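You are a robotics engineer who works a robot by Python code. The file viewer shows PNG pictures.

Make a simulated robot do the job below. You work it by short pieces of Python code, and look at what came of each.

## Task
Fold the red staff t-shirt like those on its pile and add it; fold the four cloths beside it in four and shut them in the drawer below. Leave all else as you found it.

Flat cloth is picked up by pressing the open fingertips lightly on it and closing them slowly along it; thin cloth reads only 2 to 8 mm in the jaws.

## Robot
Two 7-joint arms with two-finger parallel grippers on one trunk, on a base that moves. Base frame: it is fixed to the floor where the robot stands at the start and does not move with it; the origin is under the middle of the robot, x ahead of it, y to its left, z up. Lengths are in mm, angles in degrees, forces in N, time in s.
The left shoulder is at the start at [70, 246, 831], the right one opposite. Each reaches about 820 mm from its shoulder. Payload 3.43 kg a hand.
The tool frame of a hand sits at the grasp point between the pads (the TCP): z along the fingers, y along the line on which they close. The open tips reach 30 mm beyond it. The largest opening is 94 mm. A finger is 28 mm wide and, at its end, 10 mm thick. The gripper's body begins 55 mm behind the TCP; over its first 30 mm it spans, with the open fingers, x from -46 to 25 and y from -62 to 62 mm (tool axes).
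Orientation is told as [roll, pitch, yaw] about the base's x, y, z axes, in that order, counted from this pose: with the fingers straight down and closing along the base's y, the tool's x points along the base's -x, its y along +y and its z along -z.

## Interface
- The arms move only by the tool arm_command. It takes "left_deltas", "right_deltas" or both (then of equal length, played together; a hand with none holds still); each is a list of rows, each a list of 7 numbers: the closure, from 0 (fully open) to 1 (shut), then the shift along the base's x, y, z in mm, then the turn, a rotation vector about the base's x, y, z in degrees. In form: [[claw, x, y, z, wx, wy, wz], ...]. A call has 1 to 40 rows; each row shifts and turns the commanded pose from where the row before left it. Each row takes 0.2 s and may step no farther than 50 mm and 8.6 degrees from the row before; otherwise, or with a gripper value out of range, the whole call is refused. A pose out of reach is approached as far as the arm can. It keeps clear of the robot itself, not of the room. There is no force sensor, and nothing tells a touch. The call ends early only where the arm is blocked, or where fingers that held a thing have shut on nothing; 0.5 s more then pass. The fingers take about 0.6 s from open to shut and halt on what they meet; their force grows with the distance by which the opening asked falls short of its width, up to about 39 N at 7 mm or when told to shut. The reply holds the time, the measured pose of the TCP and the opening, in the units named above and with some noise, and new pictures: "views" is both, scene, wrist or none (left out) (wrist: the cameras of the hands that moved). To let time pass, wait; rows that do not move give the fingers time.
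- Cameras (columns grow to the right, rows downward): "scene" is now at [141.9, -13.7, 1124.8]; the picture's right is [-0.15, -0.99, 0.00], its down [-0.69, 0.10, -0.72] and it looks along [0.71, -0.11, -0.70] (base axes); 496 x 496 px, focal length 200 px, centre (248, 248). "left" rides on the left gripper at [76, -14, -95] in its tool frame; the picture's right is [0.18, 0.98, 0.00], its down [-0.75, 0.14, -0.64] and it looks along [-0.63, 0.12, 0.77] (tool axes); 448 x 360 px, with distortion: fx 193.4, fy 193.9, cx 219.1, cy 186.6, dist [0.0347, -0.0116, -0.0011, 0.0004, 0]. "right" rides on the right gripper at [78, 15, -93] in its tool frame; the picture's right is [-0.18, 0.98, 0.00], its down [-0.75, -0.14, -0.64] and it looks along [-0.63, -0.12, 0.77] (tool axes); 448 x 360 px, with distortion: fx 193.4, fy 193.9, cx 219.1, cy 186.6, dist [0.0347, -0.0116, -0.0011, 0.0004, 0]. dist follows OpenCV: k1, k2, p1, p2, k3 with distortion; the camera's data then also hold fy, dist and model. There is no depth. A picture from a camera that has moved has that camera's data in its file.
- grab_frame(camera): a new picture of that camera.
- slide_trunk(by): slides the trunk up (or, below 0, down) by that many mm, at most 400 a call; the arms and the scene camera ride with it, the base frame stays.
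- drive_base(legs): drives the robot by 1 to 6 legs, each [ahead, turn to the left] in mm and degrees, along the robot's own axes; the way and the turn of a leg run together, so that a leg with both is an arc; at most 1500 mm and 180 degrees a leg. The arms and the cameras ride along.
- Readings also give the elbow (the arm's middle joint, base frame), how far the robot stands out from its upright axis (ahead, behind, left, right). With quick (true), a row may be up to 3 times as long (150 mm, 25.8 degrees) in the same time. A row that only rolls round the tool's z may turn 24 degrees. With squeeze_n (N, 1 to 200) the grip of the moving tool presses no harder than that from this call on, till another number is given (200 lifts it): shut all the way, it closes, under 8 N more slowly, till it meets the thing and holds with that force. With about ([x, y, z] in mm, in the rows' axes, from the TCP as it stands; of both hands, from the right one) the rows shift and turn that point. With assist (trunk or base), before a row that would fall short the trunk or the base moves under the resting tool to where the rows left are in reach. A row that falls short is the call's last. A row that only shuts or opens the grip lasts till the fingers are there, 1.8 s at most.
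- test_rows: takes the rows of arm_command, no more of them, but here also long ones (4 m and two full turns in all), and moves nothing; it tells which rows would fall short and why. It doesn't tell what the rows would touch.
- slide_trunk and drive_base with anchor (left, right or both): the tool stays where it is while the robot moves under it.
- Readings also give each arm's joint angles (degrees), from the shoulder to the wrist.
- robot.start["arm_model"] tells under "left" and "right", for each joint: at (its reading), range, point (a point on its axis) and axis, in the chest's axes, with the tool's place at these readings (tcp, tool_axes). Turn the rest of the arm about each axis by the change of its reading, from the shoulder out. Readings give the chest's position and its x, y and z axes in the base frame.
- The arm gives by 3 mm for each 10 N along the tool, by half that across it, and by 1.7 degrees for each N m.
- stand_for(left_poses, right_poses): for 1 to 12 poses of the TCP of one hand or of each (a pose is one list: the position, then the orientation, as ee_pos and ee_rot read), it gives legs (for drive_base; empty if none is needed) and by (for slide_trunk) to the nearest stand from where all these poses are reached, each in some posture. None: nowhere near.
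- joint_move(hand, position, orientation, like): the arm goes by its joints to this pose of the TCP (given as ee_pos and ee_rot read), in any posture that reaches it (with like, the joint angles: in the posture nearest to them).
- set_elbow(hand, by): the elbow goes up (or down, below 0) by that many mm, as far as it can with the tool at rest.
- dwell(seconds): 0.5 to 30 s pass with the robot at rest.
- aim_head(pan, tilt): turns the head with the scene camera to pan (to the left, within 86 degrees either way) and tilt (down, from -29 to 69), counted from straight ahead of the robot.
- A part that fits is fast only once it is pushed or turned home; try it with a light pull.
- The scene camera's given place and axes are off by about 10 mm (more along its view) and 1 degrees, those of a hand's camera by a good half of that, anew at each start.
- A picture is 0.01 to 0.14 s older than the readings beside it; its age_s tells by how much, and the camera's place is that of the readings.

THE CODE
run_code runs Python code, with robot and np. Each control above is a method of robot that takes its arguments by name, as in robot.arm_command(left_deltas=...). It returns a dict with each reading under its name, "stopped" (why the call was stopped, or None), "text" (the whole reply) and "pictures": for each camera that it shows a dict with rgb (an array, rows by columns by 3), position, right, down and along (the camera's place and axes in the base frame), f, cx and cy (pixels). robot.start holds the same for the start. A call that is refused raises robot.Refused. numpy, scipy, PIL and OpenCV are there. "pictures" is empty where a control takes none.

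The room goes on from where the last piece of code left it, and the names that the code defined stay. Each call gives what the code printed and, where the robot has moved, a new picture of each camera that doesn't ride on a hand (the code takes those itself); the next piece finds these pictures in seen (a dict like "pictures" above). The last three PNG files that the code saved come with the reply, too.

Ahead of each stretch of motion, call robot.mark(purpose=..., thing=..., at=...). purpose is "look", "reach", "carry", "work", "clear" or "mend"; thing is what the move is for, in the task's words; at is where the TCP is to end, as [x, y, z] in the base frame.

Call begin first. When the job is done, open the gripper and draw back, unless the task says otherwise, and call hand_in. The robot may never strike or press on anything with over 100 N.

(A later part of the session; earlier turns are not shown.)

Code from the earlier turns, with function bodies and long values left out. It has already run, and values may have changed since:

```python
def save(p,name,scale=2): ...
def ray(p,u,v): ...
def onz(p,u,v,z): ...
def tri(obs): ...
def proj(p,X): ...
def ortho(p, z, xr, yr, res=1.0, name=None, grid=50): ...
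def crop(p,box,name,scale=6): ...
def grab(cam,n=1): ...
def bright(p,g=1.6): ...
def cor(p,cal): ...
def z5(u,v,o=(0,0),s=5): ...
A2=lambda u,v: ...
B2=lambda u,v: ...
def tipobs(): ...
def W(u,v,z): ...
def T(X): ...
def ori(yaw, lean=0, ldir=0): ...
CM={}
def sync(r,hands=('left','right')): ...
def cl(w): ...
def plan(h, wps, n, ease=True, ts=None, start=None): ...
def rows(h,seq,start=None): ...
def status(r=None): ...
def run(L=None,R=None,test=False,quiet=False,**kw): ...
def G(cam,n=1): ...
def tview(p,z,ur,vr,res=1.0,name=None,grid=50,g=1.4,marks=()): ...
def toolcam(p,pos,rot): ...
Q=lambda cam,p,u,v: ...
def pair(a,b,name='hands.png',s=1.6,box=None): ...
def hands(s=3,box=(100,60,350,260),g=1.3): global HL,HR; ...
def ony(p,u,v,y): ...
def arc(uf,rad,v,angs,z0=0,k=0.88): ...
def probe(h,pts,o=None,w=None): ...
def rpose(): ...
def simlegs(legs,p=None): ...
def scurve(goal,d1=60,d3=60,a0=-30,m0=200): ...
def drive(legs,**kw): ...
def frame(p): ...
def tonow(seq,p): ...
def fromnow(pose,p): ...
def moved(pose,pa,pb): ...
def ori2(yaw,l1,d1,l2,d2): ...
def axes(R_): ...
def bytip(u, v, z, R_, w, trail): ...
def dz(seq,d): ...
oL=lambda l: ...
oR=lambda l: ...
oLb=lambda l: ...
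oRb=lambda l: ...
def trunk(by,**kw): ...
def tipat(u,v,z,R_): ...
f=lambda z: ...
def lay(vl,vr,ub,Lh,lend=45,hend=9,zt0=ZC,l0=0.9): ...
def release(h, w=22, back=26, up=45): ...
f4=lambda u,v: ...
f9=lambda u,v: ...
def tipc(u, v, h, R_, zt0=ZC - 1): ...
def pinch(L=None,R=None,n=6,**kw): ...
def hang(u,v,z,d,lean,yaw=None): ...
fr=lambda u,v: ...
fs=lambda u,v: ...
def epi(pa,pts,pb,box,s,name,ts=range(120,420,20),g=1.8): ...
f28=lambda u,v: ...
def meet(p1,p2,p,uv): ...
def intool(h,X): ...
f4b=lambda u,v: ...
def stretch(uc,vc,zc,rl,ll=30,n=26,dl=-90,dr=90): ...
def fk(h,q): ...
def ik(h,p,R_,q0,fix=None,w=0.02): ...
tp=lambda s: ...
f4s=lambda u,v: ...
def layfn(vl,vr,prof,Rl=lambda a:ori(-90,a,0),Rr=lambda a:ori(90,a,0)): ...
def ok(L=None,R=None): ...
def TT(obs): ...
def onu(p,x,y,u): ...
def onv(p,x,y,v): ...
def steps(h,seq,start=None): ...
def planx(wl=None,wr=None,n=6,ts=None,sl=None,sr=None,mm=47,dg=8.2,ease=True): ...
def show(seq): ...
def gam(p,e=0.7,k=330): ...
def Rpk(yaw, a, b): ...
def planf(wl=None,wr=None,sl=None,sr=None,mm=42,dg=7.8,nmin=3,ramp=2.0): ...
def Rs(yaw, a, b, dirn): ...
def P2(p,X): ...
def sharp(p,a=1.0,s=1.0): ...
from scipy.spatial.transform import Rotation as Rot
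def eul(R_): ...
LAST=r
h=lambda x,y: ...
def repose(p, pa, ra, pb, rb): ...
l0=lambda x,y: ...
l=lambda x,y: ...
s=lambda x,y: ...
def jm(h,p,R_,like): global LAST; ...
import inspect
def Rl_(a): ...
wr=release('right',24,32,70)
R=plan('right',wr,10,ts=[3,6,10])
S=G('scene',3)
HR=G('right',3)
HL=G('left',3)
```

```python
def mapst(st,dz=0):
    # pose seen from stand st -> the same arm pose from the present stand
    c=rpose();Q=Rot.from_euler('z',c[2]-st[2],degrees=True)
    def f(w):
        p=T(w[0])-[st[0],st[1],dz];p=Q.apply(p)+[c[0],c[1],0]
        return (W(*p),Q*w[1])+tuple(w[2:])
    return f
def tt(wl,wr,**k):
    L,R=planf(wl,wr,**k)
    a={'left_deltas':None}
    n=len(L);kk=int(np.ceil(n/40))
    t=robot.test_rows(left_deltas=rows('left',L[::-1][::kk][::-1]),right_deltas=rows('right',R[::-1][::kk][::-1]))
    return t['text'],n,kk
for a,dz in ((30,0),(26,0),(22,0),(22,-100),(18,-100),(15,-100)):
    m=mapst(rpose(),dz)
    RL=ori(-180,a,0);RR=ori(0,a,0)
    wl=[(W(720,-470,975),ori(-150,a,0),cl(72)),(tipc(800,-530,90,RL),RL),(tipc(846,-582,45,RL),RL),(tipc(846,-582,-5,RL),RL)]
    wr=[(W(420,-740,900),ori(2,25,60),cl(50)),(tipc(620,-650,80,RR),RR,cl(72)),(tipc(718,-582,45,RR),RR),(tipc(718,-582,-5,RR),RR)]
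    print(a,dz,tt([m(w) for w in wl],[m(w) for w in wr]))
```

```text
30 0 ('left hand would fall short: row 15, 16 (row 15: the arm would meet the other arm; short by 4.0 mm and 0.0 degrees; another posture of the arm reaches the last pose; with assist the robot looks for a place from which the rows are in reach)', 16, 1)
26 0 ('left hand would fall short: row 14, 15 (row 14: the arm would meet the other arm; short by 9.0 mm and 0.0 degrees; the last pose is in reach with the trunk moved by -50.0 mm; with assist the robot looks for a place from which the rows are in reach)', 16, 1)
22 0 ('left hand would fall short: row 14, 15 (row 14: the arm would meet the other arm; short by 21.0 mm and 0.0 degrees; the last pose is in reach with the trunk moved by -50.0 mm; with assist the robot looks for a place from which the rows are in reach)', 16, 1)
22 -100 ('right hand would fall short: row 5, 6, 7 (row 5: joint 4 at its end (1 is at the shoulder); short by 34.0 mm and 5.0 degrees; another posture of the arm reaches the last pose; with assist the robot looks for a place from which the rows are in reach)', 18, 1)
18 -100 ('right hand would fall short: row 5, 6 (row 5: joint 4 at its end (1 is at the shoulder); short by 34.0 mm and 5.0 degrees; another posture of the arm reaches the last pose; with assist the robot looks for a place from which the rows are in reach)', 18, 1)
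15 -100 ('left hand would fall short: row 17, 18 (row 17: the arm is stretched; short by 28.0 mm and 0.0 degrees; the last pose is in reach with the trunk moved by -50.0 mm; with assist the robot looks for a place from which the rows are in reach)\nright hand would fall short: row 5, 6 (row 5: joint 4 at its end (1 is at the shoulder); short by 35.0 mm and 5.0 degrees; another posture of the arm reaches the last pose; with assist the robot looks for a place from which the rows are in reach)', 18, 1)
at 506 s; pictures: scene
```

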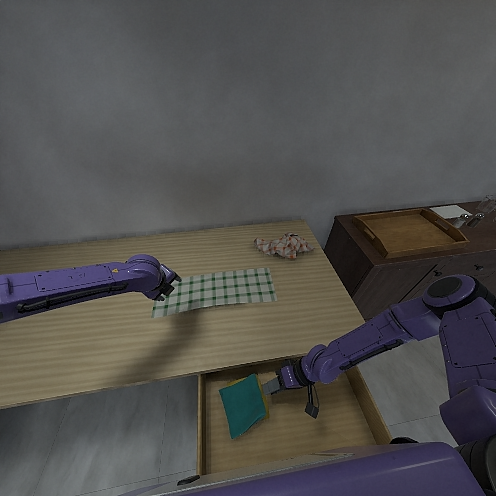

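```python
def appr(af,an):
    RL=ori(-180,af,0);RR=ori(0,an,0)
    wl=[(W(720,-470,975),ori(-150,af,0),cl(72)),(tipc(800,-530,90,RL),RL),(tipc(846,-582,45,RL),RL),(tipc(846,-582,-5,RL),RL)]
    wr=[(W(420,-740,880),ori(2,30,60),cl(50)),(tipc(620,-650,80,RR),RR,cl(72)),(tipc(718,-582,45,RR),RR),(tipc(718,-582,-5,RR),RR)]
    return wl,wr
for af,an in ((30,35),(28,35),(27,35),(30,38)):
    print(af,an,tt(*appr(af,an)))
```

```text
30 35 ('every row is in reach', 16, 1)
28 35 ('left hand would fall short: row 16 (row 16: the arm is stretched; short by 7.0 mm and 0.0 degrees; the last pose is in reach with the trunk moved by -50.0 mm; with assist the robot looks for a place from which the rows are in reach)', 16, 1)
27 35 ('left hand would fall short: row 16 (row 16: the arm is stretched; short by 13.0 mm and 0.0 degrees; the last pose is in reach with the trunk moved by -50.0 mm; with assist the robot looks for a place from which the rows are in reach)', 16, 1)
30 38 ('every row is in reach', 16, 1)
at 506 s; pictures: scene
```

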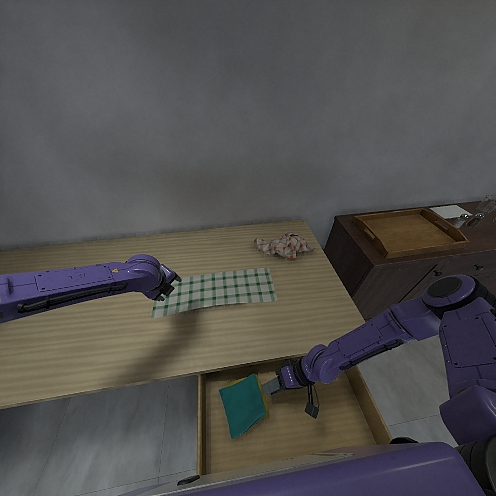

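```python
def appr(af,an,dz):
    RL=ori(-180,af,0);RR=ori(0,an,0)
    wl=[(W(740,-480,1030),ori(-155,(25+af)/2,0),cl(72)),(tipc(820,-550,-dz+30,RL),RL),(tipc(846,-582,-dz+40,RL),RL),(tipc(846,-582,-dz-5,RL),RL)]
    wr=[(W(430,-740,900),ori(2,30,60),cl(50)),(tipc(620,-650,-dz-10,RR),RR,cl(72)),(tipc(718,-582,-dz+40,RR),RR),(tipc(718,-582,-dz-5,RR),RR)]
    return wl,wr
for af,an,dz in ((14,18,-200),(12,16,-200),(13,15,-200),(11,14,-220),(10,14,-220)):
    print(af,an,dz,tt(*appr(af,an,dz)))
```

```text
14 18 -200 ('left hand would fall short: row 14, 15 (row 14: the arm would meet the other arm; short by 6.0 mm and 0.0 degrees; another posture of the arm reaches the last pose; with assist the robot looks for a place from which the rows are in reach)\nright hand would fall short: row 15 (row 15: the arm would meet the other arm; short by 13.0 mm and 0.0 degrees; another posture of the arm reaches the last pose; with assist the robot looks for a place from which the rows are in reach)', 17, 1)
12 16 -200 ('left hand would fall short: row 14 (row 14: the arm would meet the other arm; short by 6.0 mm and 0.0 degrees; no clear posture reaches the last pose from here; it does with the base 100.0 mm ahead and 0.0 to the left; it does with the tool turned by [2.0, -30.0, 0.0] degrees about the base axes; with assist the robot looks for a place from which the rows are in reach)\nright hand would fall short: row 14 (row 14: the arm would meet the other arm; short by 11.0 mm and 0.0 degrees; another posture of the arm reaches the last pose; with assist the robot looks for a place from which the rows are in reach)', 17, 1)
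13 15 -200 ('left hand would fall short: row 15 (row 15: the arm would meet the other arm; short by 4.0 mm and 0.0 degrees; the last pose is in reach with the trunk moved by -50.0 mm; with assist the robot looks for a place from which the rows are in reach)\nright hand would fall short: row 14, 15 (row 14: the arm would meet the other arm; short by 15.0 mm and 0.0 degrees; another posture of the arm reaches the last pose; with assist the robot looks for a place from which the rows are in reach)', 17, 1)
11 14 -220 ('left hand would fall short: row 14, 15 (row 14: the arm would meet the other arm; short by 7.0 mm and 0.0 degrees; no clear posture reaches the last pose from here; it does with the base 100.0 mm ahead and 0.0 to the left; it does with the tool turned by [2.0, -30.0, 0.0] degrees about the base axes; with assist the robot looks for a place from which the rows are in reach)\nright hand would fall short: row 14, 15 (row 14: the arm would meet the other arm; short by 19.0 mm and 0.0 degrees; another posture of the arm reaches the last pose; with assist the robot looks for a place from which the rows are in reach)', 17, 1)
10 14 -220 ('left hand would fall short: row 14, 15 (row 14: the arm is stretched; short by 11.0 mm and 0.0 degrees; no clear posture reaches the last pose from here; it does with the base 100.0 mm ahead and 0.0 to the left; it does with the tool turned by [2.0, -30.0, 0.0] degrees about the base axes; with assist the robot looks for a place from which the rows are in reach)\nright hand would fall short: row 14, 15 (row 14: the arm would meet the other arm; short by 20.0 mm and 0.0 degrees; another posture of the arm reaches the last pose; with assist the robot looks for a place from which the rows are in reach)', 17, 1)
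at 506 s; pictures: scene
```

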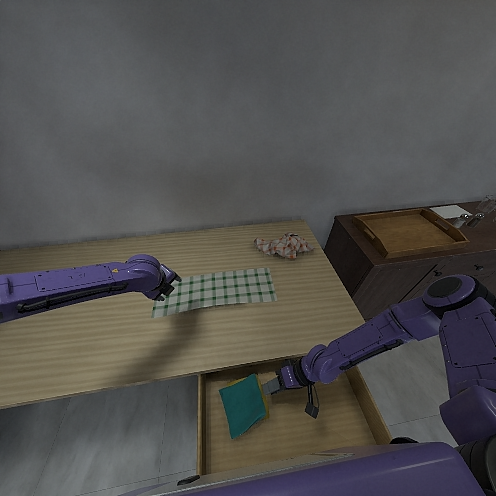

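```python
for af,an,dz in ((14,22,-200),(13,22,-200),(12,21,-200),(14,24,-200)):
    print(af,an,dz,tt(*appr(af,an,dz))[0][:200])
def gl(un,uf,vt,zf,af=-4,an=5,prof=((0,240,8),(25,205,12),(75,150,16),(130,95,20),(185,48,24),(215,25,26),(228,18,27))):
    WL=[];WR=[]
    for s,h,b in prof:
        WL.append(tipat(uf,vt+s,zf+h,ori2(-180,b,-90,af,0)));WR.append(tipat(un,vt+s,zf+h,ori2(0,b,-90,an,0)))
    return WL,WR
wl0,wr0=appr(14,23,-200)
L0,R0=planf(wl0[:3],wr0[:3])
for st in ((14,-621,-25),(-28,-612,-25),(-28,-620,-20),(0,-612,-32)):
    m=mapst(st);a,b=gl(228,356,-1010,664)
    # carry: ride with the base, then to the first lay pose
    L,R=planf([m(w) for w in a],[m(w) for w in b],sl=L0[-1],sr=R0[-1])
    LL=L0[::3]+L0[-1:]+L;RR_=R0[::3]+R0[-1:]+R
    t=robot.test_rows(left_deltas=rows('left',LL),right_deltas=rows('right',RR_));print(st,len(LL),t['text'][:600])
```

```text
14 22 -200 left hand would fall short: row 15 (row 15: the arm would meet the other arm; short by 4.0 mm and 0.0 degrees; another posture of the arm reaches the last pose; with assist the robot looks for a place
13 22 -200 left hand would fall short: row 15 (row 15: the arm would meet the other arm; short by 4.0 mm and 0.0 degrees; the last pose is in reach with the trunk moved by -50.0 mm; with assist the robot looks f
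12 21 -200 left hand would fall short: row 14, 15 (row 14: the arm would meet the other arm; short by 7.0 mm and 0.0 degrees; no clear posture reaches the last pose from here; it does with the base 100.0 mm ahea
14 24 -200 left hand would fall short: row 15 (row 15: the arm would meet the other arm; short by 4.0 mm and 0.0 degrees; another posture of the arm reaches the last pose; with assist the robot looks for a place
(14, -621, -25) 35 left hand would fall short: row 6, 7, 16, 17, 18 (row 6: the arm would meet the other arm; short by 4.0 mm and 0.0 degrees; another posture of the arm reaches the last pose; with assist the robot looks for a place from which the rows are in reach)
right hand would fall short: row 6 (row 6: the arm would meet the other arm; short by 10.0 mm and 0.0 degrees; another posture of the arm reaches the last pose; with assist the robot looks for a place from which the rows are in reach)
(-28, -612, -25) 35 left hand would fall short: row 6, 7, 12, 13, 14, 15, 16, 17, 18, 19, 20, 21, 22 (row 6: the arm would meet the other arm; short by 4.0 mm and 0.0 degrees; another posture of the arm reaches the last pose; with assist the robot looks for a place from which the rows are in reach)
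right hand would fall short: row 6 (row 6: the arm would meet the other arm; short by 10.0 mm and 0.0 degrees; another posture of the arm reaches the last pose; with assist the robot looks for a place from which the rows are in reach)
(-28, -620, -20) 38 left hand would fall short: row 6, 7, 12, 13, 14, 15, 16, 17, 18, 19, 20, 21, 22, 23, 24, 25 (row 6: the arm would meet the other arm; short by 4.0 mm and 0.0 degrees; another posture of the arm reaches the last pose; with assist the robot looks for a place from which the rows are in reach)
right hand would fall short: row 6 (row 6: the arm would meet the other arm; short by 10.0 mm and 0.0 degrees; another posture of the arm reaches the last pose; with assist the robot looks for a place from which the rows are in reach)
(0, -612, -32) 32 left hand would fall short: row 6, 7 (row 6: the arm would meet the other arm; short by 4.0 mm and 0.0 degrees; another posture of the arm reaches the last pose; with assist the robot looks for a place from which the rows are in reach)
right hand would fall short: row 6 (row 6: the arm would meet the other arm; short by 10.0 mm and 0.0 degrees; another posture of the arm reaches the last pose; with assist the robot looks for a place from which the rows are in reach)
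at 506 s; pictures: scene
```

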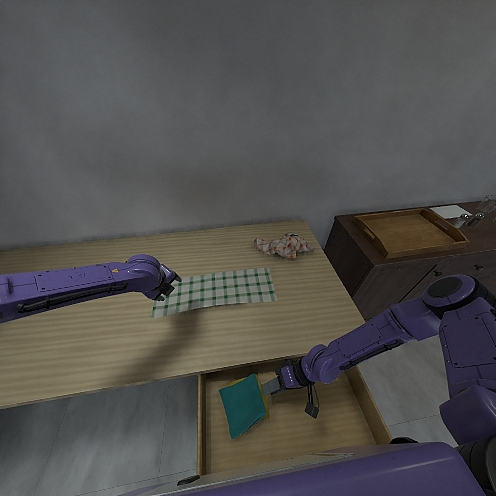

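```python
def appr(af,an,dz):
    RL=ori(-180,af,0);RR=ori(0,an,0)
    wl=[(W(770,-500,1050),ori(-160,(25+af)/2,0),cl(72)),(tipc(846,-580,-dz+40,RL),RL),(tipc(846,-582,-dz+40,RL),RL),(tipc(846,-582,-dz-5,RL),RL)]
    wr=[(W(430,-740,900),ori(2,30,60),cl(50)),(tipc(630,-640,-dz+10,RR),RR,cl(72)),(tipc(718,-582,-dz+40,RR),RR),(tipc(718,-582,-dz-5,RR),RR)]
    return wl,wr
for af,an,dz in ((14,18,-200),(14,20,-200),(14,22,-200),(13,20,-200),(12,20,-200)):
    print(af,an,dz,tt(*appr(af,an,dz))[0][:300])
wl0,wr0=appr(14,22,-200)
L0,R0=planf(wl0[:3],wr0[:3])
for st in ((14,-621,-25),(14,-618,-30),(0,-612,-32)):
    m=mapst(st);a,b=gl(228,356,-1010,664)
    L,R=planf([m(w) for w in a],[m(w) for w in b],sl=L0[-1],sr=R0[-1])
    LL=L0[2::3]+L0[-2:]+L;RR_=R0[2::3]+R0[-2:]+R
    t=robot.test_rows(left_deltas=rows('left',LL),right_deltas=rows('right',RR_));print(st,len(LL),t['text'][:600])
```

```text
14 18 -200 right hand would fall short: row 13, 14 (row 13: the arm would meet the other arm; short by 6.0 mm and 0.0 degrees; another posture of the arm reaches the last pose; with assist the robot looks for a place from which the rows are in reach)
14 20 -200 right hand would fall short: row 14 (row 14: the arm would meet the other arm; short by 22.0 mm and 0.0 degrees; another posture of the arm reaches the last pose; with assist the robot looks for a place from which the rows are in reach)
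14 22 -200 right hand would fall short: row 14 (row 14: the arm would meet the other arm; short by 20.0 mm and 0.0 degrees; another posture of the arm reaches the last pose; with assist the robot looks for a place from which the rows are in reach)
13 20 -200 right hand would fall short: row 13, 14 (row 13: the arm would meet the other arm; short by 14.0 mm and 0.0 degrees; another posture of the arm reaches the last pose; with assist the robot looks for a place from which the rows are in reach)
12 20 -200 right hand would fall short: row 13, 14 (row 13: the arm would meet the other arm; short by 12.0 mm and 0.0 degrees; another posture of the arm reaches the last pose; with assist the robot looks for a place from which the rows are in reach)
(14, -621, -25) 35 left hand would fall short: row 7, 16, 17, 18 (row 7: the arm would meet the other arm; short by 18.0 mm and 1.0 degrees; another posture of the arm reaches the last pose; with assist the robot looks for a place from which the rows are in reach)
right hand would fall short: row 5, 6 (row 5: the arm would meet the other arm; short by 6.0 mm and 0.0 degrees; another posture of the arm reaches the last pose; with assist the robot looks for a place from which the rows are in reach)
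(14, -618, -30) 34 left hand would fall short: row 7 (row 7: the arm would meet the other arm; short by 16.0 mm and 1.0 degrees; another posture of the arm reaches the last pose; with assist the robot looks for a place from which the rows are in reach)
right hand would fall short: row 5, 6 (row 5: the arm would meet the other arm; short by 6.0 mm and 0.0 degrees; another posture of the arm reaches the last pose; with assist the robot looks for a place from which the rows are in reach)
(0, -612, -32) 32 left hand would fall short: row 7 (row 7: the arm would meet the other arm; short by 16.0 mm and 1.0 degrees; another posture of the arm reaches the last pose; with assist the robot looks for a place from which the rows are in reach)
right hand would fall short: row 5, 6, 7 (row 5: the arm would meet the other arm; short by 6.0 mm and 0.0 degrees; another posture of the arm reaches the last pose; with assist the robot looks for a place from which the rows are in reach)
at 506 s; pictures: scene
```

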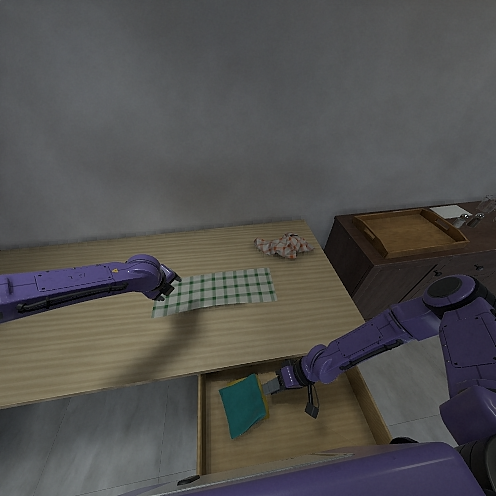

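```python
def appr(af,an,dz,uf=846,un=718,v=-582):
    RL=ori(-180,af,0);RR=ori(0,an,0)
    wl=[(W(770,-500,min(1050,960-dz)),ori(-160,(25+af)/2,0),cl(72)),(tipc(uf,v+2,-dz+40,RL),RL),(tipc(uf,v,-dz+40,RL),RL),(tipc(uf,v,-dz-5,RL),RL)]
    wr=[(W(430,-740,890),ori(2,30,60),cl(50)),(tipc(un-70,v-58,-dz+50,RR),RR,cl(72)),(tipc(un,v,-dz+40,RR),RR),(tipc(un,v,-dz-5,RR),RR)]
    return wl,wr
for dz,af in ((-60,23),(-100,19),(-100,21),(-140,16),(-140,18),(-200,14)):
    for d in (4,8,12,16):
        t=tt(*appr(af,af+d,dz))[0]
        print(dz,af,af+d,t[:130].replace('\n',' '))
        if 'every' in t: break
```

```text
-60 23 27 left hand would fall short: row 15 (row 15: the arm would meet the other arm; short by 3.0 mm and 0.0 degrees; another posture of 
-60 23 31 every row is in reach
-100 19 23 left hand would fall short: row 15, 16 (row 15: the arm would meet the other arm; short by 12.0 mm and 0.0 degrees; another postur
-100 19 27 every row is in reach
-100 21 25 left hand would fall short: row 16 (row 16: the arm would meet the other arm; short by 11.0 mm and 0.0 degrees; another posture of
-100 21 29 every row is in reach
-140 16 20 left hand would fall short: row 15 (row 15: the arm would meet the other arm; short by 19.0 mm and 0.0 degrees; another posture of
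-140 16 24 left hand would fall short: row 16 (row 16: the arm would meet the other arm; short by 13.0 mm and 0.0 degrees; another posture of
-140 16 28 every row is in reach
-140 18 22 right hand would fall short: row 14 (row 14: the arm would meet the other arm; short by 9.0 mm and 0.0 degrees; another posture of
-140 18 26 every row is in reach
-200 14 18 left hand would fall short: row 17 (row 17: the arm would meet the other arm; short by 13.0 mm and 0.0 degrees; another posture of
-200 14 22 right hand would fall short: row 15 (row 15: the arm would meet the other arm; short by 21.0 mm and 0.0 degrees; another posture o
-200 14 26 every row is in reach
at 506 s; pictures: scene
```

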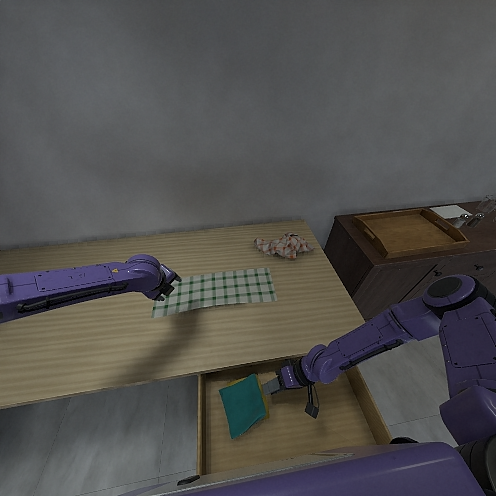

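```python
wl0,wr0=appr(17,27,-140)
print(tt(wl0,wr0))
L,R=planf(wl0[:3],wr0[:3])
if ok(L,R):
    RL=ori(-180,17,0);RR=ori(0,27,0)
    robot.mark(purpose='reach',thing='green checked cloth',at=[float(x) for x in tipc(846,-582,-5,RL)])
    run(L,R)
    trunk(-140)
    S=G('scene',3);HL=G('left',2);HR=G('right',2)
    tview(HL,804,(640,940),(-880,-280),0.6,'l.png',g=1.0,marks=[(846,-582),(718,-582)])
    tview(HR,804,(640,940),(-880,-280),0.6,'r.png',g=1.0,marks=[(846,-582),(718,-582)])
    print(CM)
```

```text
('every row is in reach', 16, 1)
every row is in reach
left T [ 837.3 -582.4 1012. ] err [ 0.1 -0.4 -0.9] rot [-0.2, 16.8, -175.4] w 70.4 q [92, -1, 67, 32, -57, -77, -124]
right T [ 703.9 -582.7 1012.6] err [-0.4 -0.7 -0.1] rot [-0.1, -26.9, 4.6] w 72.3 q [91, 2, 77, 74, -88, -84, 102]
None [172.5, -635.6, 1107.1]
left T [ 837.  -582.4  873.5] err [0. 0. 0.] rot [-0.1, 16.9, -175.3] w 70.4 q [92, -1, 66, 32, -56, -77, -124]
right T [ 704.  -582.5  873.2] err [0. 0. 0.] rot [0.0, -27.0, 4.6] w 72.3 q [91, 2, 77, 74, -88, -84, 102]
{'left': [array([ 880.1, -514.9,  873.5]), Rotation.from_matrix(array([[-0.95359619,  0.08244405, -0.28958122],
                            [-0.07839988, -0.9965943 , -0.02555913],
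                            [-0.29070219, -0.00166995,  0.95681213]])), 0.23404255319148937], 'right': [array([ 747.5, -525.5,  873.2]), Rotation.from_matrix(array([[ 0.88813648, -0.08019892, -0.45252814],
                            [ 0.07145776,  0.99677888, -0.03640955],
                            [ 0.4539905 ,  0.        ,  0.89100652]])), 0.23404255319148937]}
at 511 s; pictures: scene, l.png, r.png
```

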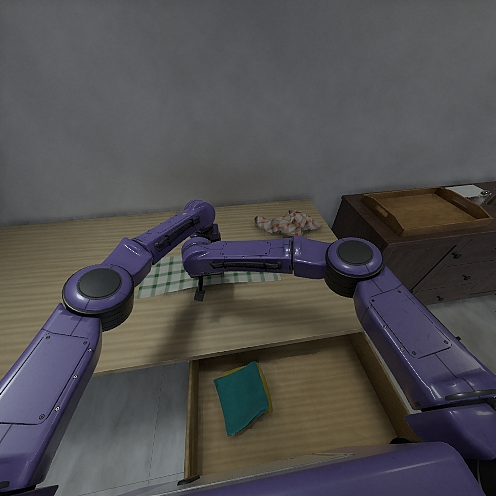

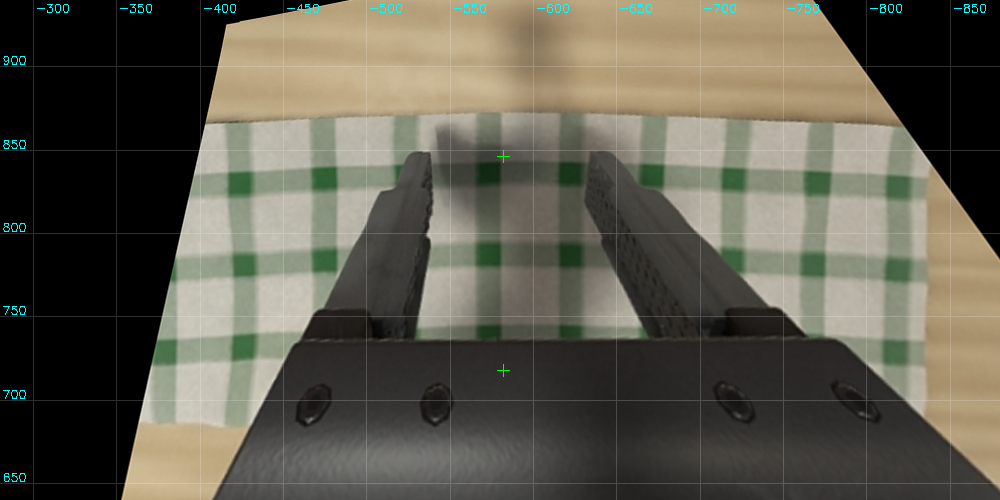

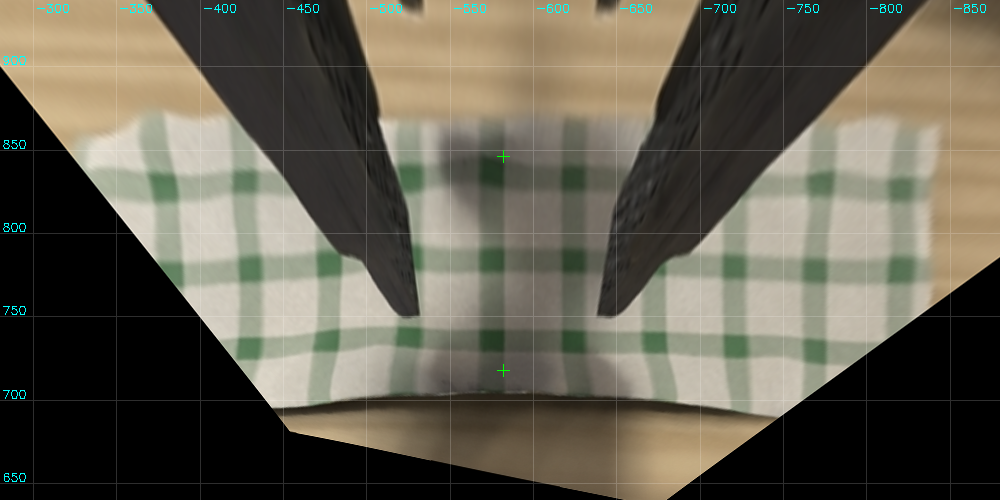

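```python
L=plan('left',[(tipc(848,-582,-5,RL),RL)],4);R=plan('right',[(tipc(720,-582,-5,RR),RR)],4)
if ok(L,R):
    run(L,R)
    pinch(L=(0,0),R=(0,0),n=8)
    hands(2,(0,0,448,360))
    S=G('scene',3);tview(S,804,(620,940),(-900,-260),0.6,'t.png')
```

```text
every row is in reach
left T [ 838.5 -581.8  834.7] err [-0.7  0.2  6.8] rot [0.0, 17.3, -175.7] w 70.4 q [87, -6, 58, 22, -50, -72, -131]
right T [ 705.2 -582.1  834.6] err [-1.2 -0.1  6.9] rot [0.0, -27.6, 4.5] w 72.3 q [87, 1, 75, 71, -93, -79, 101]
left T [ 837.5 -582.1  835. ] err [-1.7 -0.1  7. ] rot [-0.1, 17.2, -175.8] w 8.0 q [87, -6, 58, 22, -50, -72, -131]
right T [ 704.8 -582.1  834.6] err [-1.6 -0.1  6.8] rot [0.4, -27.9, 4.2] w 6.1 q [87, 1, 75, 71, -94, -79, 102]
at 521 s; pictures: scene, hands.png, t.png
```

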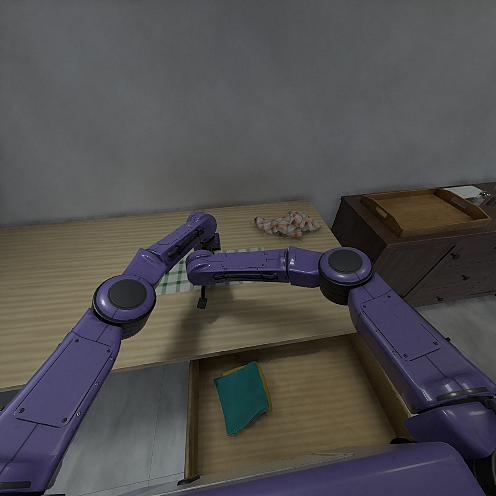

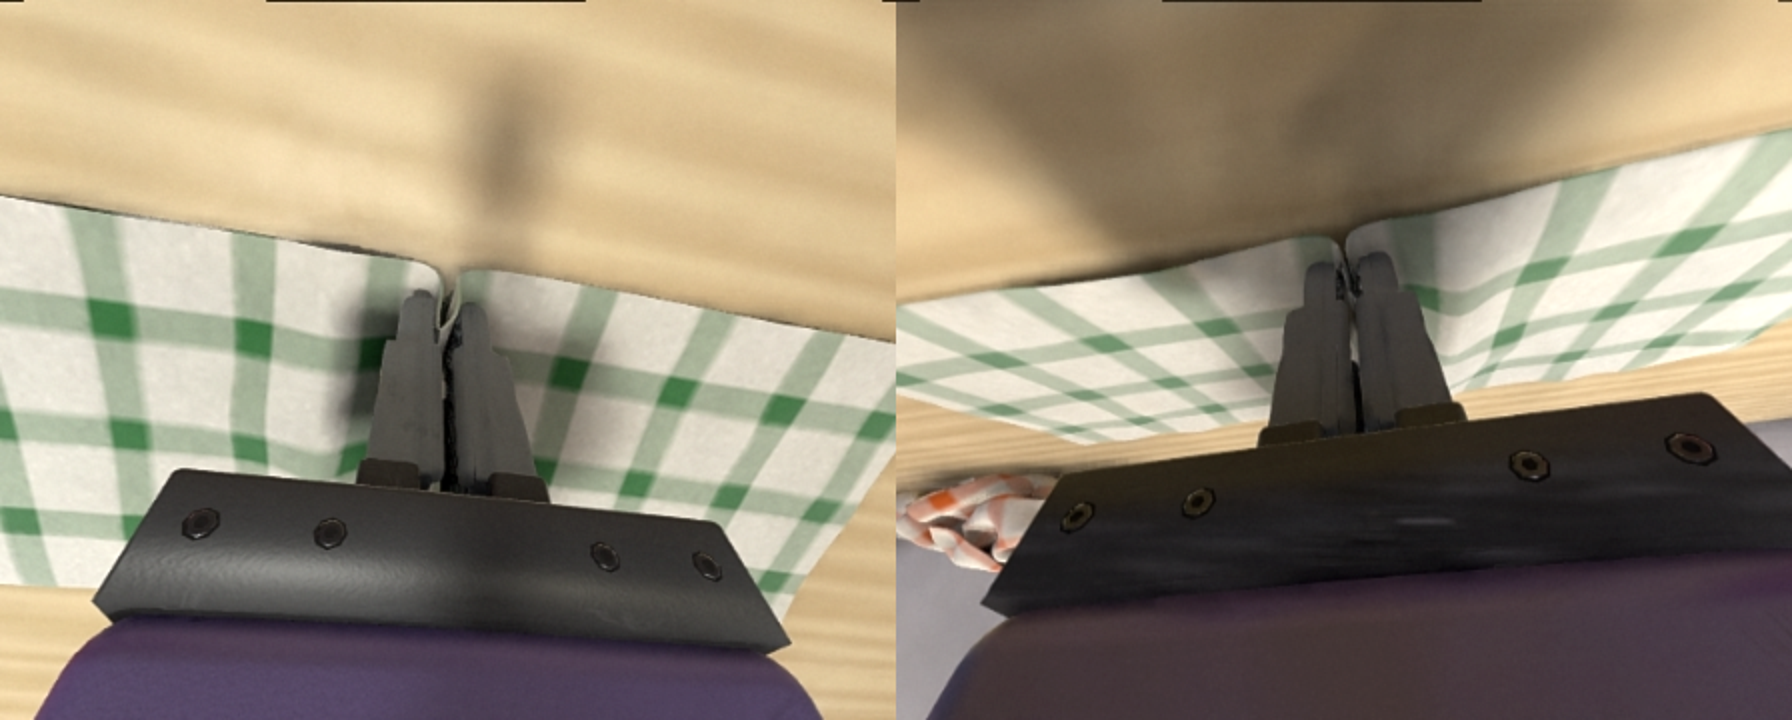

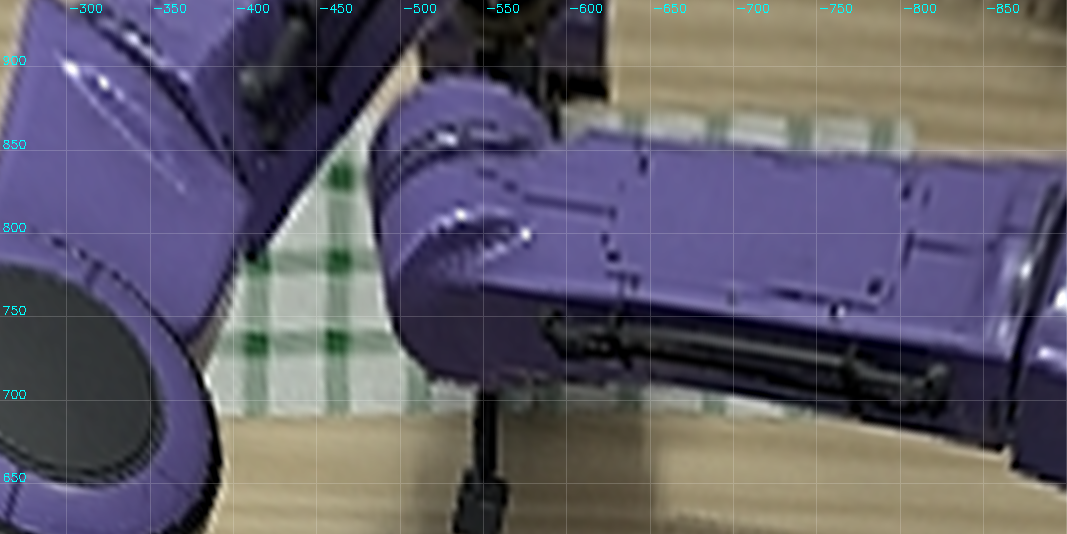

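```python
RL2=ori(-180,13,0);RR2=ori(0,24,0)
wl=[(tipc(847,-582,40,RL),RL),(tipc(825,-582,112,RL2),RL2)];wr=[(tipc(719,-582,40,RR),RR),(tipc(697,-582,112,RR2),RR2)]
L,R=planf(wl,wr,mm=30)
if ok(L,R):
    robot.mark(purpose='work',thing='green checked cloth',at=[float(x) for x in wl[-1][0]+[0,0,140]])
    run(L,R)
    trunk(140)
    hands(2,(0,0,448,360))
    S=G('scene',3);crop(S,(130,190,300,360),'s.png',5.5)
```

```text
every row is in reach
left T [ 817.7 -581.   944. ] err [-0.5  1.  -0.7] rot [0.4, 13.2, -175.7] w 5.8 q [103, 2, 60, 41, -42, -84, -121]
right T [ 684.7 -581.6  944.4] err [-0.1  0.4 -0.5] rot [0.0, -24.0, 4.5] w 2.9 q [98, 4, 82, 78, -77, -93, 104]
None [173.3, -635.4, 1249.3]
left T [ 818.1 -581.  1083.1] err [0. 0. 0.] rot [0.3, 13.2, -175.7] w 5.8 q [103, 2, 59, 41, -41, -84, -121]
right T [ 685.4 -582.1 1083. ] err [0. 0. 0.] rot [0.0, -23.9, 4.5] w 2.9 q [98, 4, 82, 78, -76, -93, 104]
at 526 s; pictures: scene, hands.png, s.png
```

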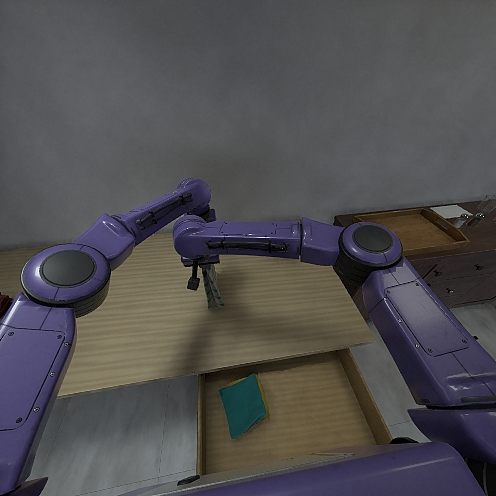

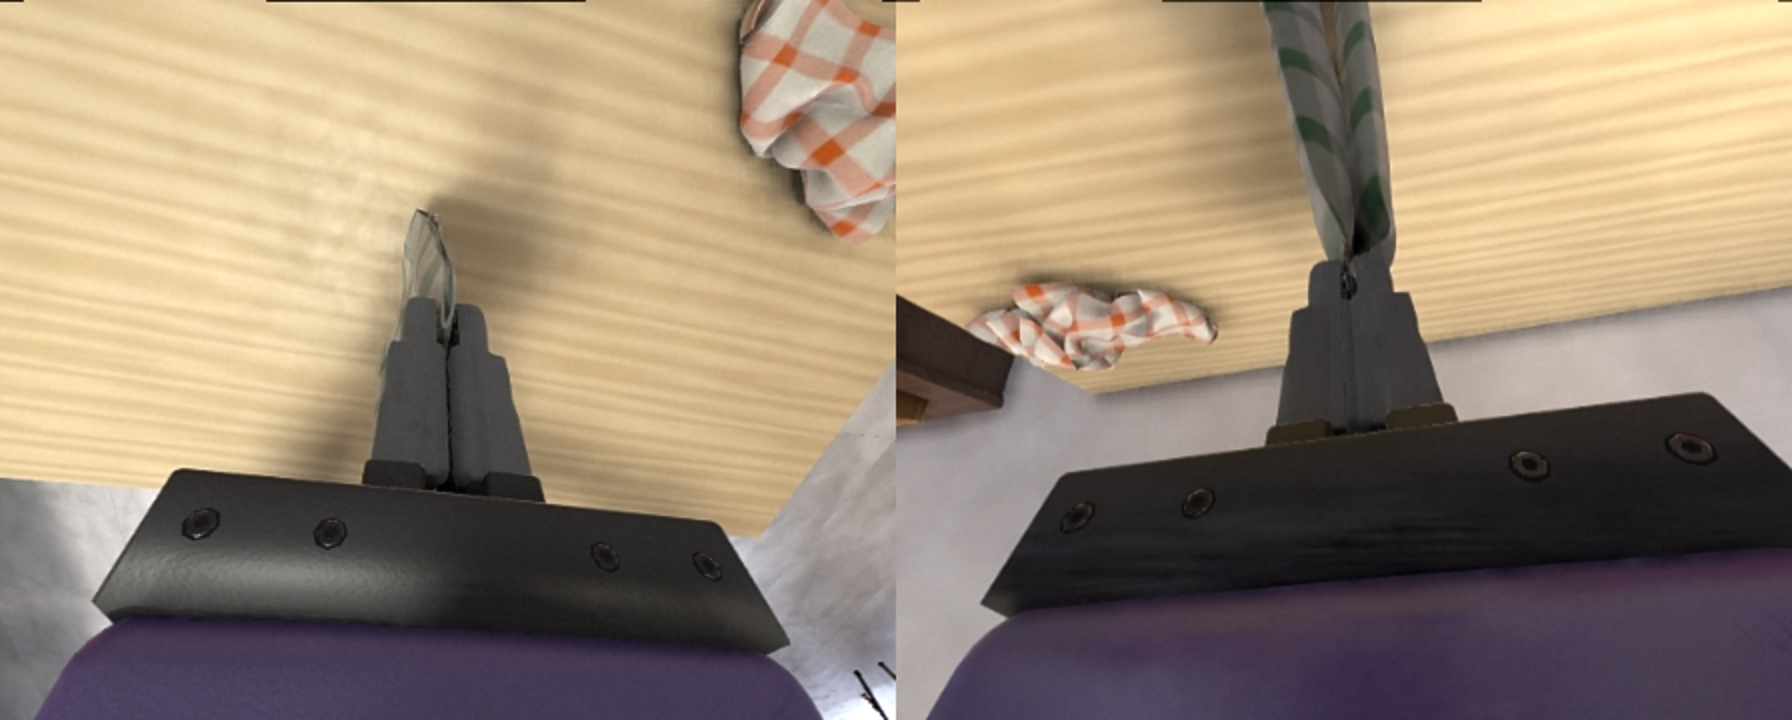

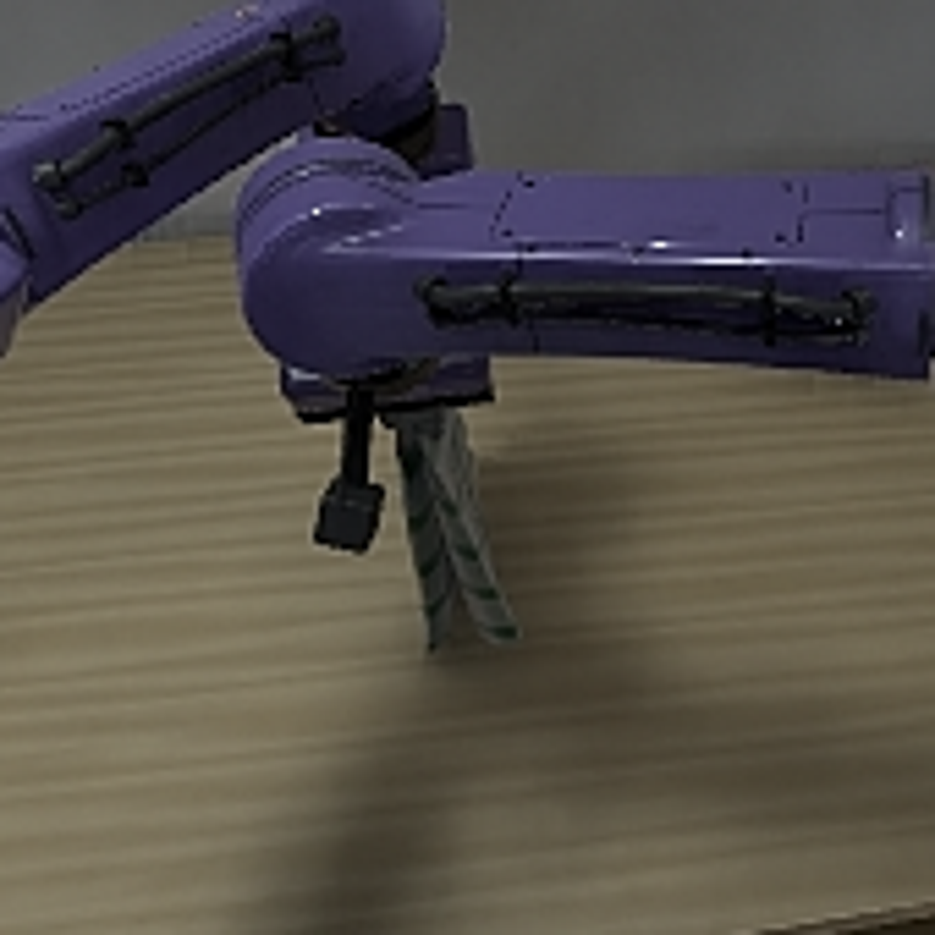

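```python
legs=[[-112,-29.5]];st=simlegs(legs);print(st)
def pr(uc,vc,z,yaw,af,an,b,sp=128):
    c,s=np.cos(np.radians(yaw)),np.sin(np.radians(yaw))
    Rf=ori2(-180+yaw,b,-90+yaw,af,yaw);Rn=ori2(yaw,b,-90+yaw,an,yaw)
    return tipat(uc+c*sp/2,vc+s*sp/2,z,Rf),tipat(uc-c*sp/2,vc-s*sp/2,z,Rn)
def gpath(uc=293,vt=-1008,zf=664,af=-2,an=7):
    C=[pr(470,-925,1052,-17,8,18,4),pr(345,-975,1035,-5,2,12,7),pr(uc+5,vt+6,zf+300,0,af,an,8),pr(uc,vt,zf+245,0,af,an,8)]
    D=[pr(uc,vt+s,zf+h,0,af,an,b) for s,h,b in ((22,208,11),(75,152,15),(130,97,19),(185,50,22),(215,27,24),(228,19,25))]
    return C,D
C,D=gpath()
m=mapst(st)
L,R=planf([m(c[0]) for c in C+D],[m(c[1]) for c in C+D],mm=34)
print(len(L));t=run(L,R,test=True)
```

```text
[  13.91063923 -616.65190448  -30.2       ]
25
every row is in reach
at 527 s; pictures: scene
```

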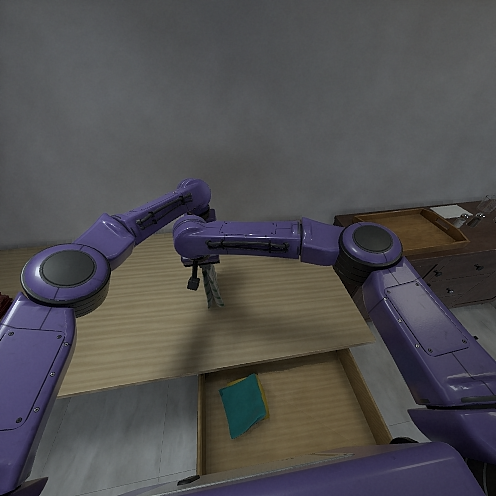

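```python
robot.mark(purpose='carry',thing='green checked cloth',at=[float(x) for x in D[-1][0][0]])
drive(legs)
L,R=planf([c[0] for c in C],[c[1] for c in C],mm=36)
L2,R2=planf([c[0] for c in D],[c[1] for c in D],sl=L[-1],sr=R[-1],mm=32)
print(ok(L+L2,R+R2))
S=G('scene',3);tview(S,665,(100,600),(-1100,-480),0.62,'t.png')
```

```text
None robot [  18.6 -618.8  -29.9]
left T [ 658.3 -900.2 1082.5] err [0. 0. 0.] rot [0.1, 13.1, 155.1] w 5.1 q [103, 2, 59, 40, -41, -84, -122]
right T [ 540.5 -835.6 1082.8] err [0. 0. 0.] rot [-0.1, -23.9, -25.0] w 2.9 q [98, 4, 81, 78, -76, -93, 104]
every row is in reach
True
at 529 s; pictures: scene, t.png
```

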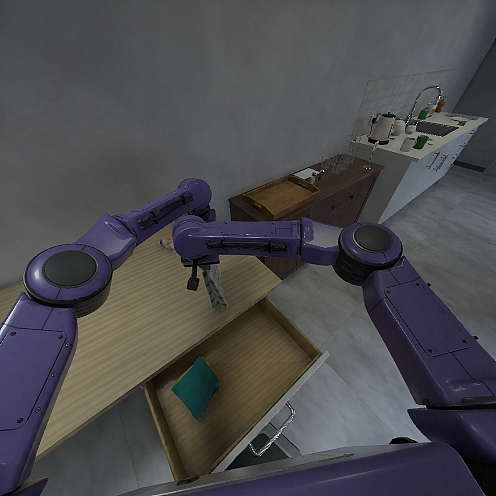

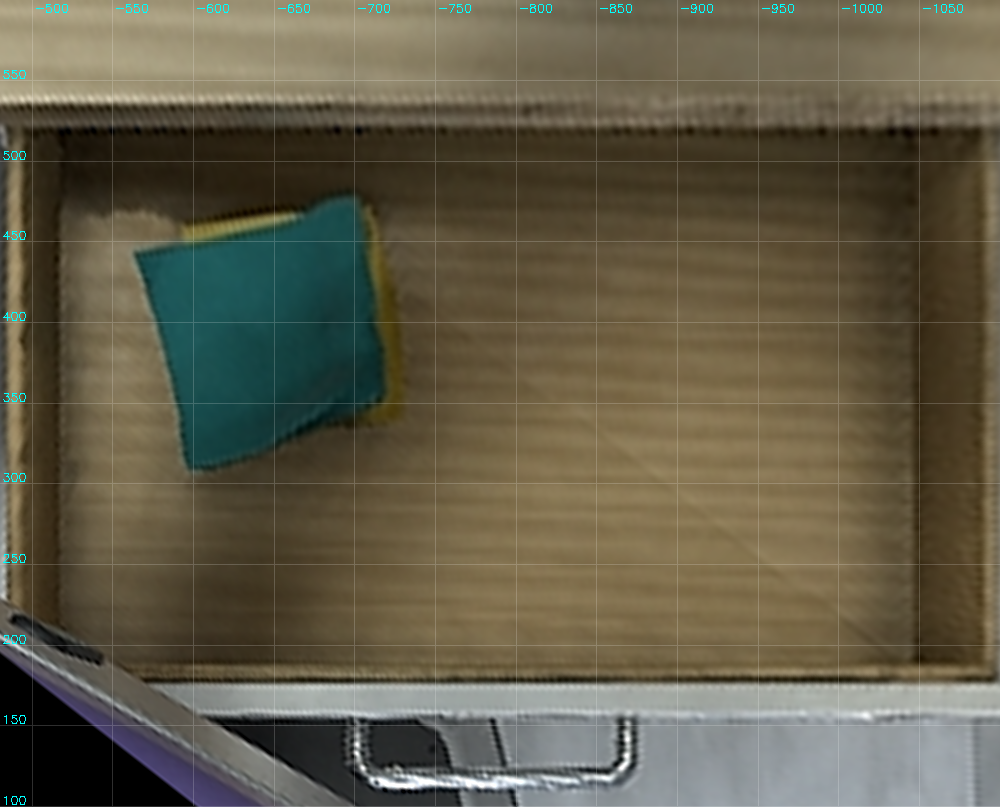

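```python
run(L,R)
hands(2,(0,0,448,360))
S=G('scene',3);crop(S,(200,240,380,420),'s.png',5.5)
```

```text
left T [  355.8 -1005.2   939.5] err [-2.2 -1.4  0.8] rot [7.9, -2.1, -175.9] w 4.2 q [98, -19, 54, 58, -42, -64, -67]
right T [  223.7 -1004.5   938.8] err [-1.7 -0.7  0.3] rot [-7.8, -6.8, 5.2] w 2.9 q [88, 69, 67, 135, -95, -86, 67]
at 536 s; pictures: scene, hands.png, s.png
```

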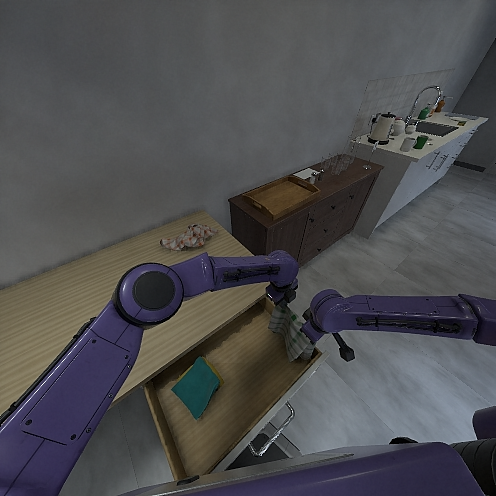

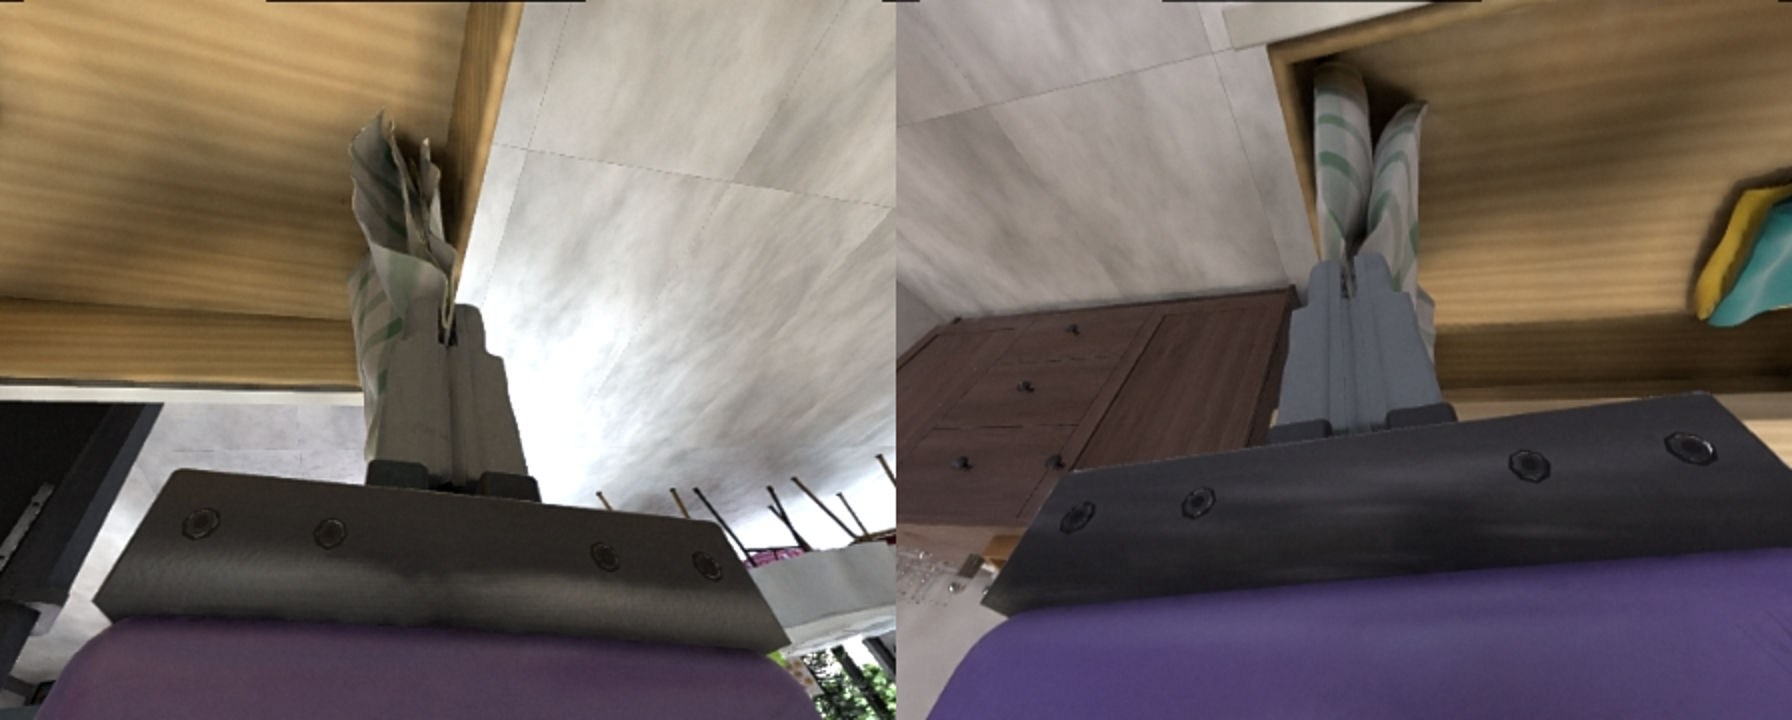

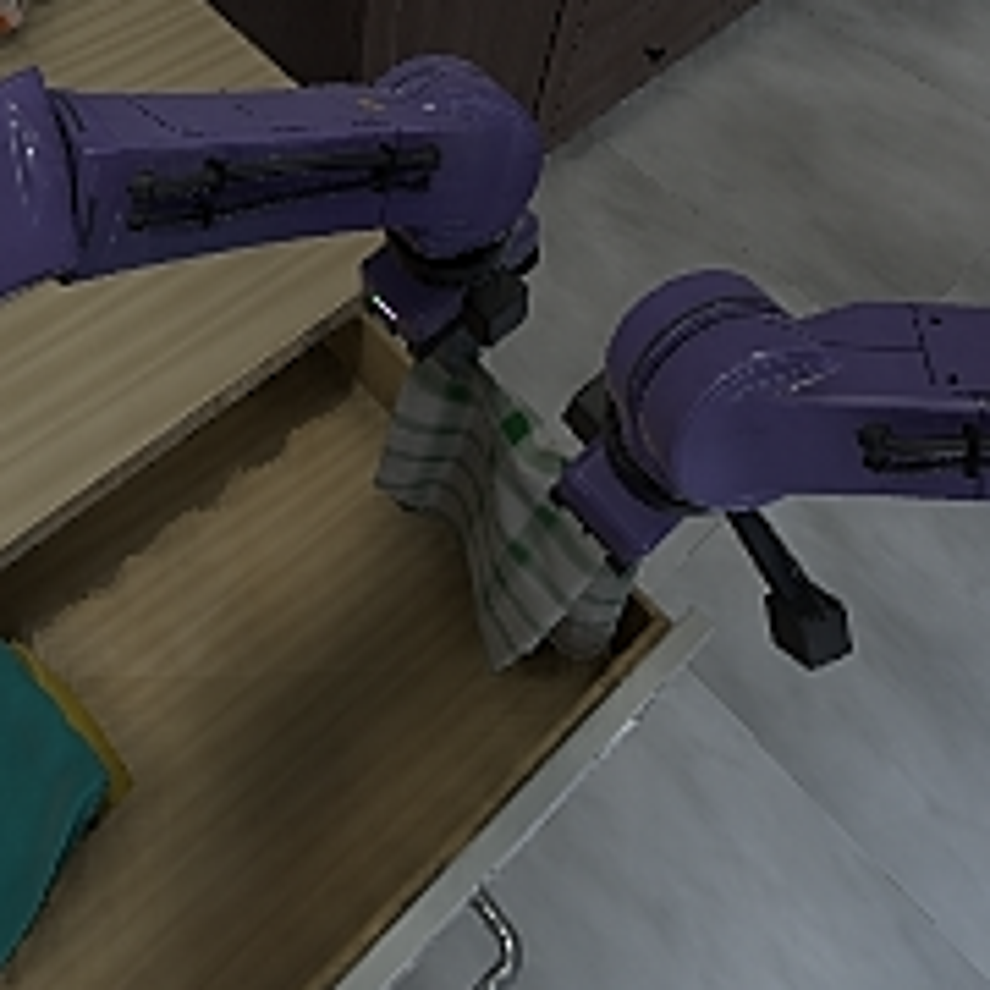

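```python
c=pr(296,-1004,664+243,0,13,21,9,sp=129)
L,R=planf([c[0]],[c[1]],dg=5)
if ok(L,R):
    run(L,R)
    hands(2,(0,0,448,360))
    S=G('scene',3);crop(S,(200,240,380,420),'s.png',5.5)
```

```text
every row is in reach
left T [  351.7 -1000.5   936.7] err [-2.1 -1.   0.8] rot [9.2, 12.6, -173.4] w 4.2 q [101, -22, 52, 65, -60, -64, -47]
right T [  218.8 -1000.    935.4] err [-1.9 -0.3  0.7] rot [-9.6, -21.0, 8.0] w 2.9 q [83, 78, 64, 142, -119, -74, 67]
at 538 s; pictures: scene, hands.png, s.png
```

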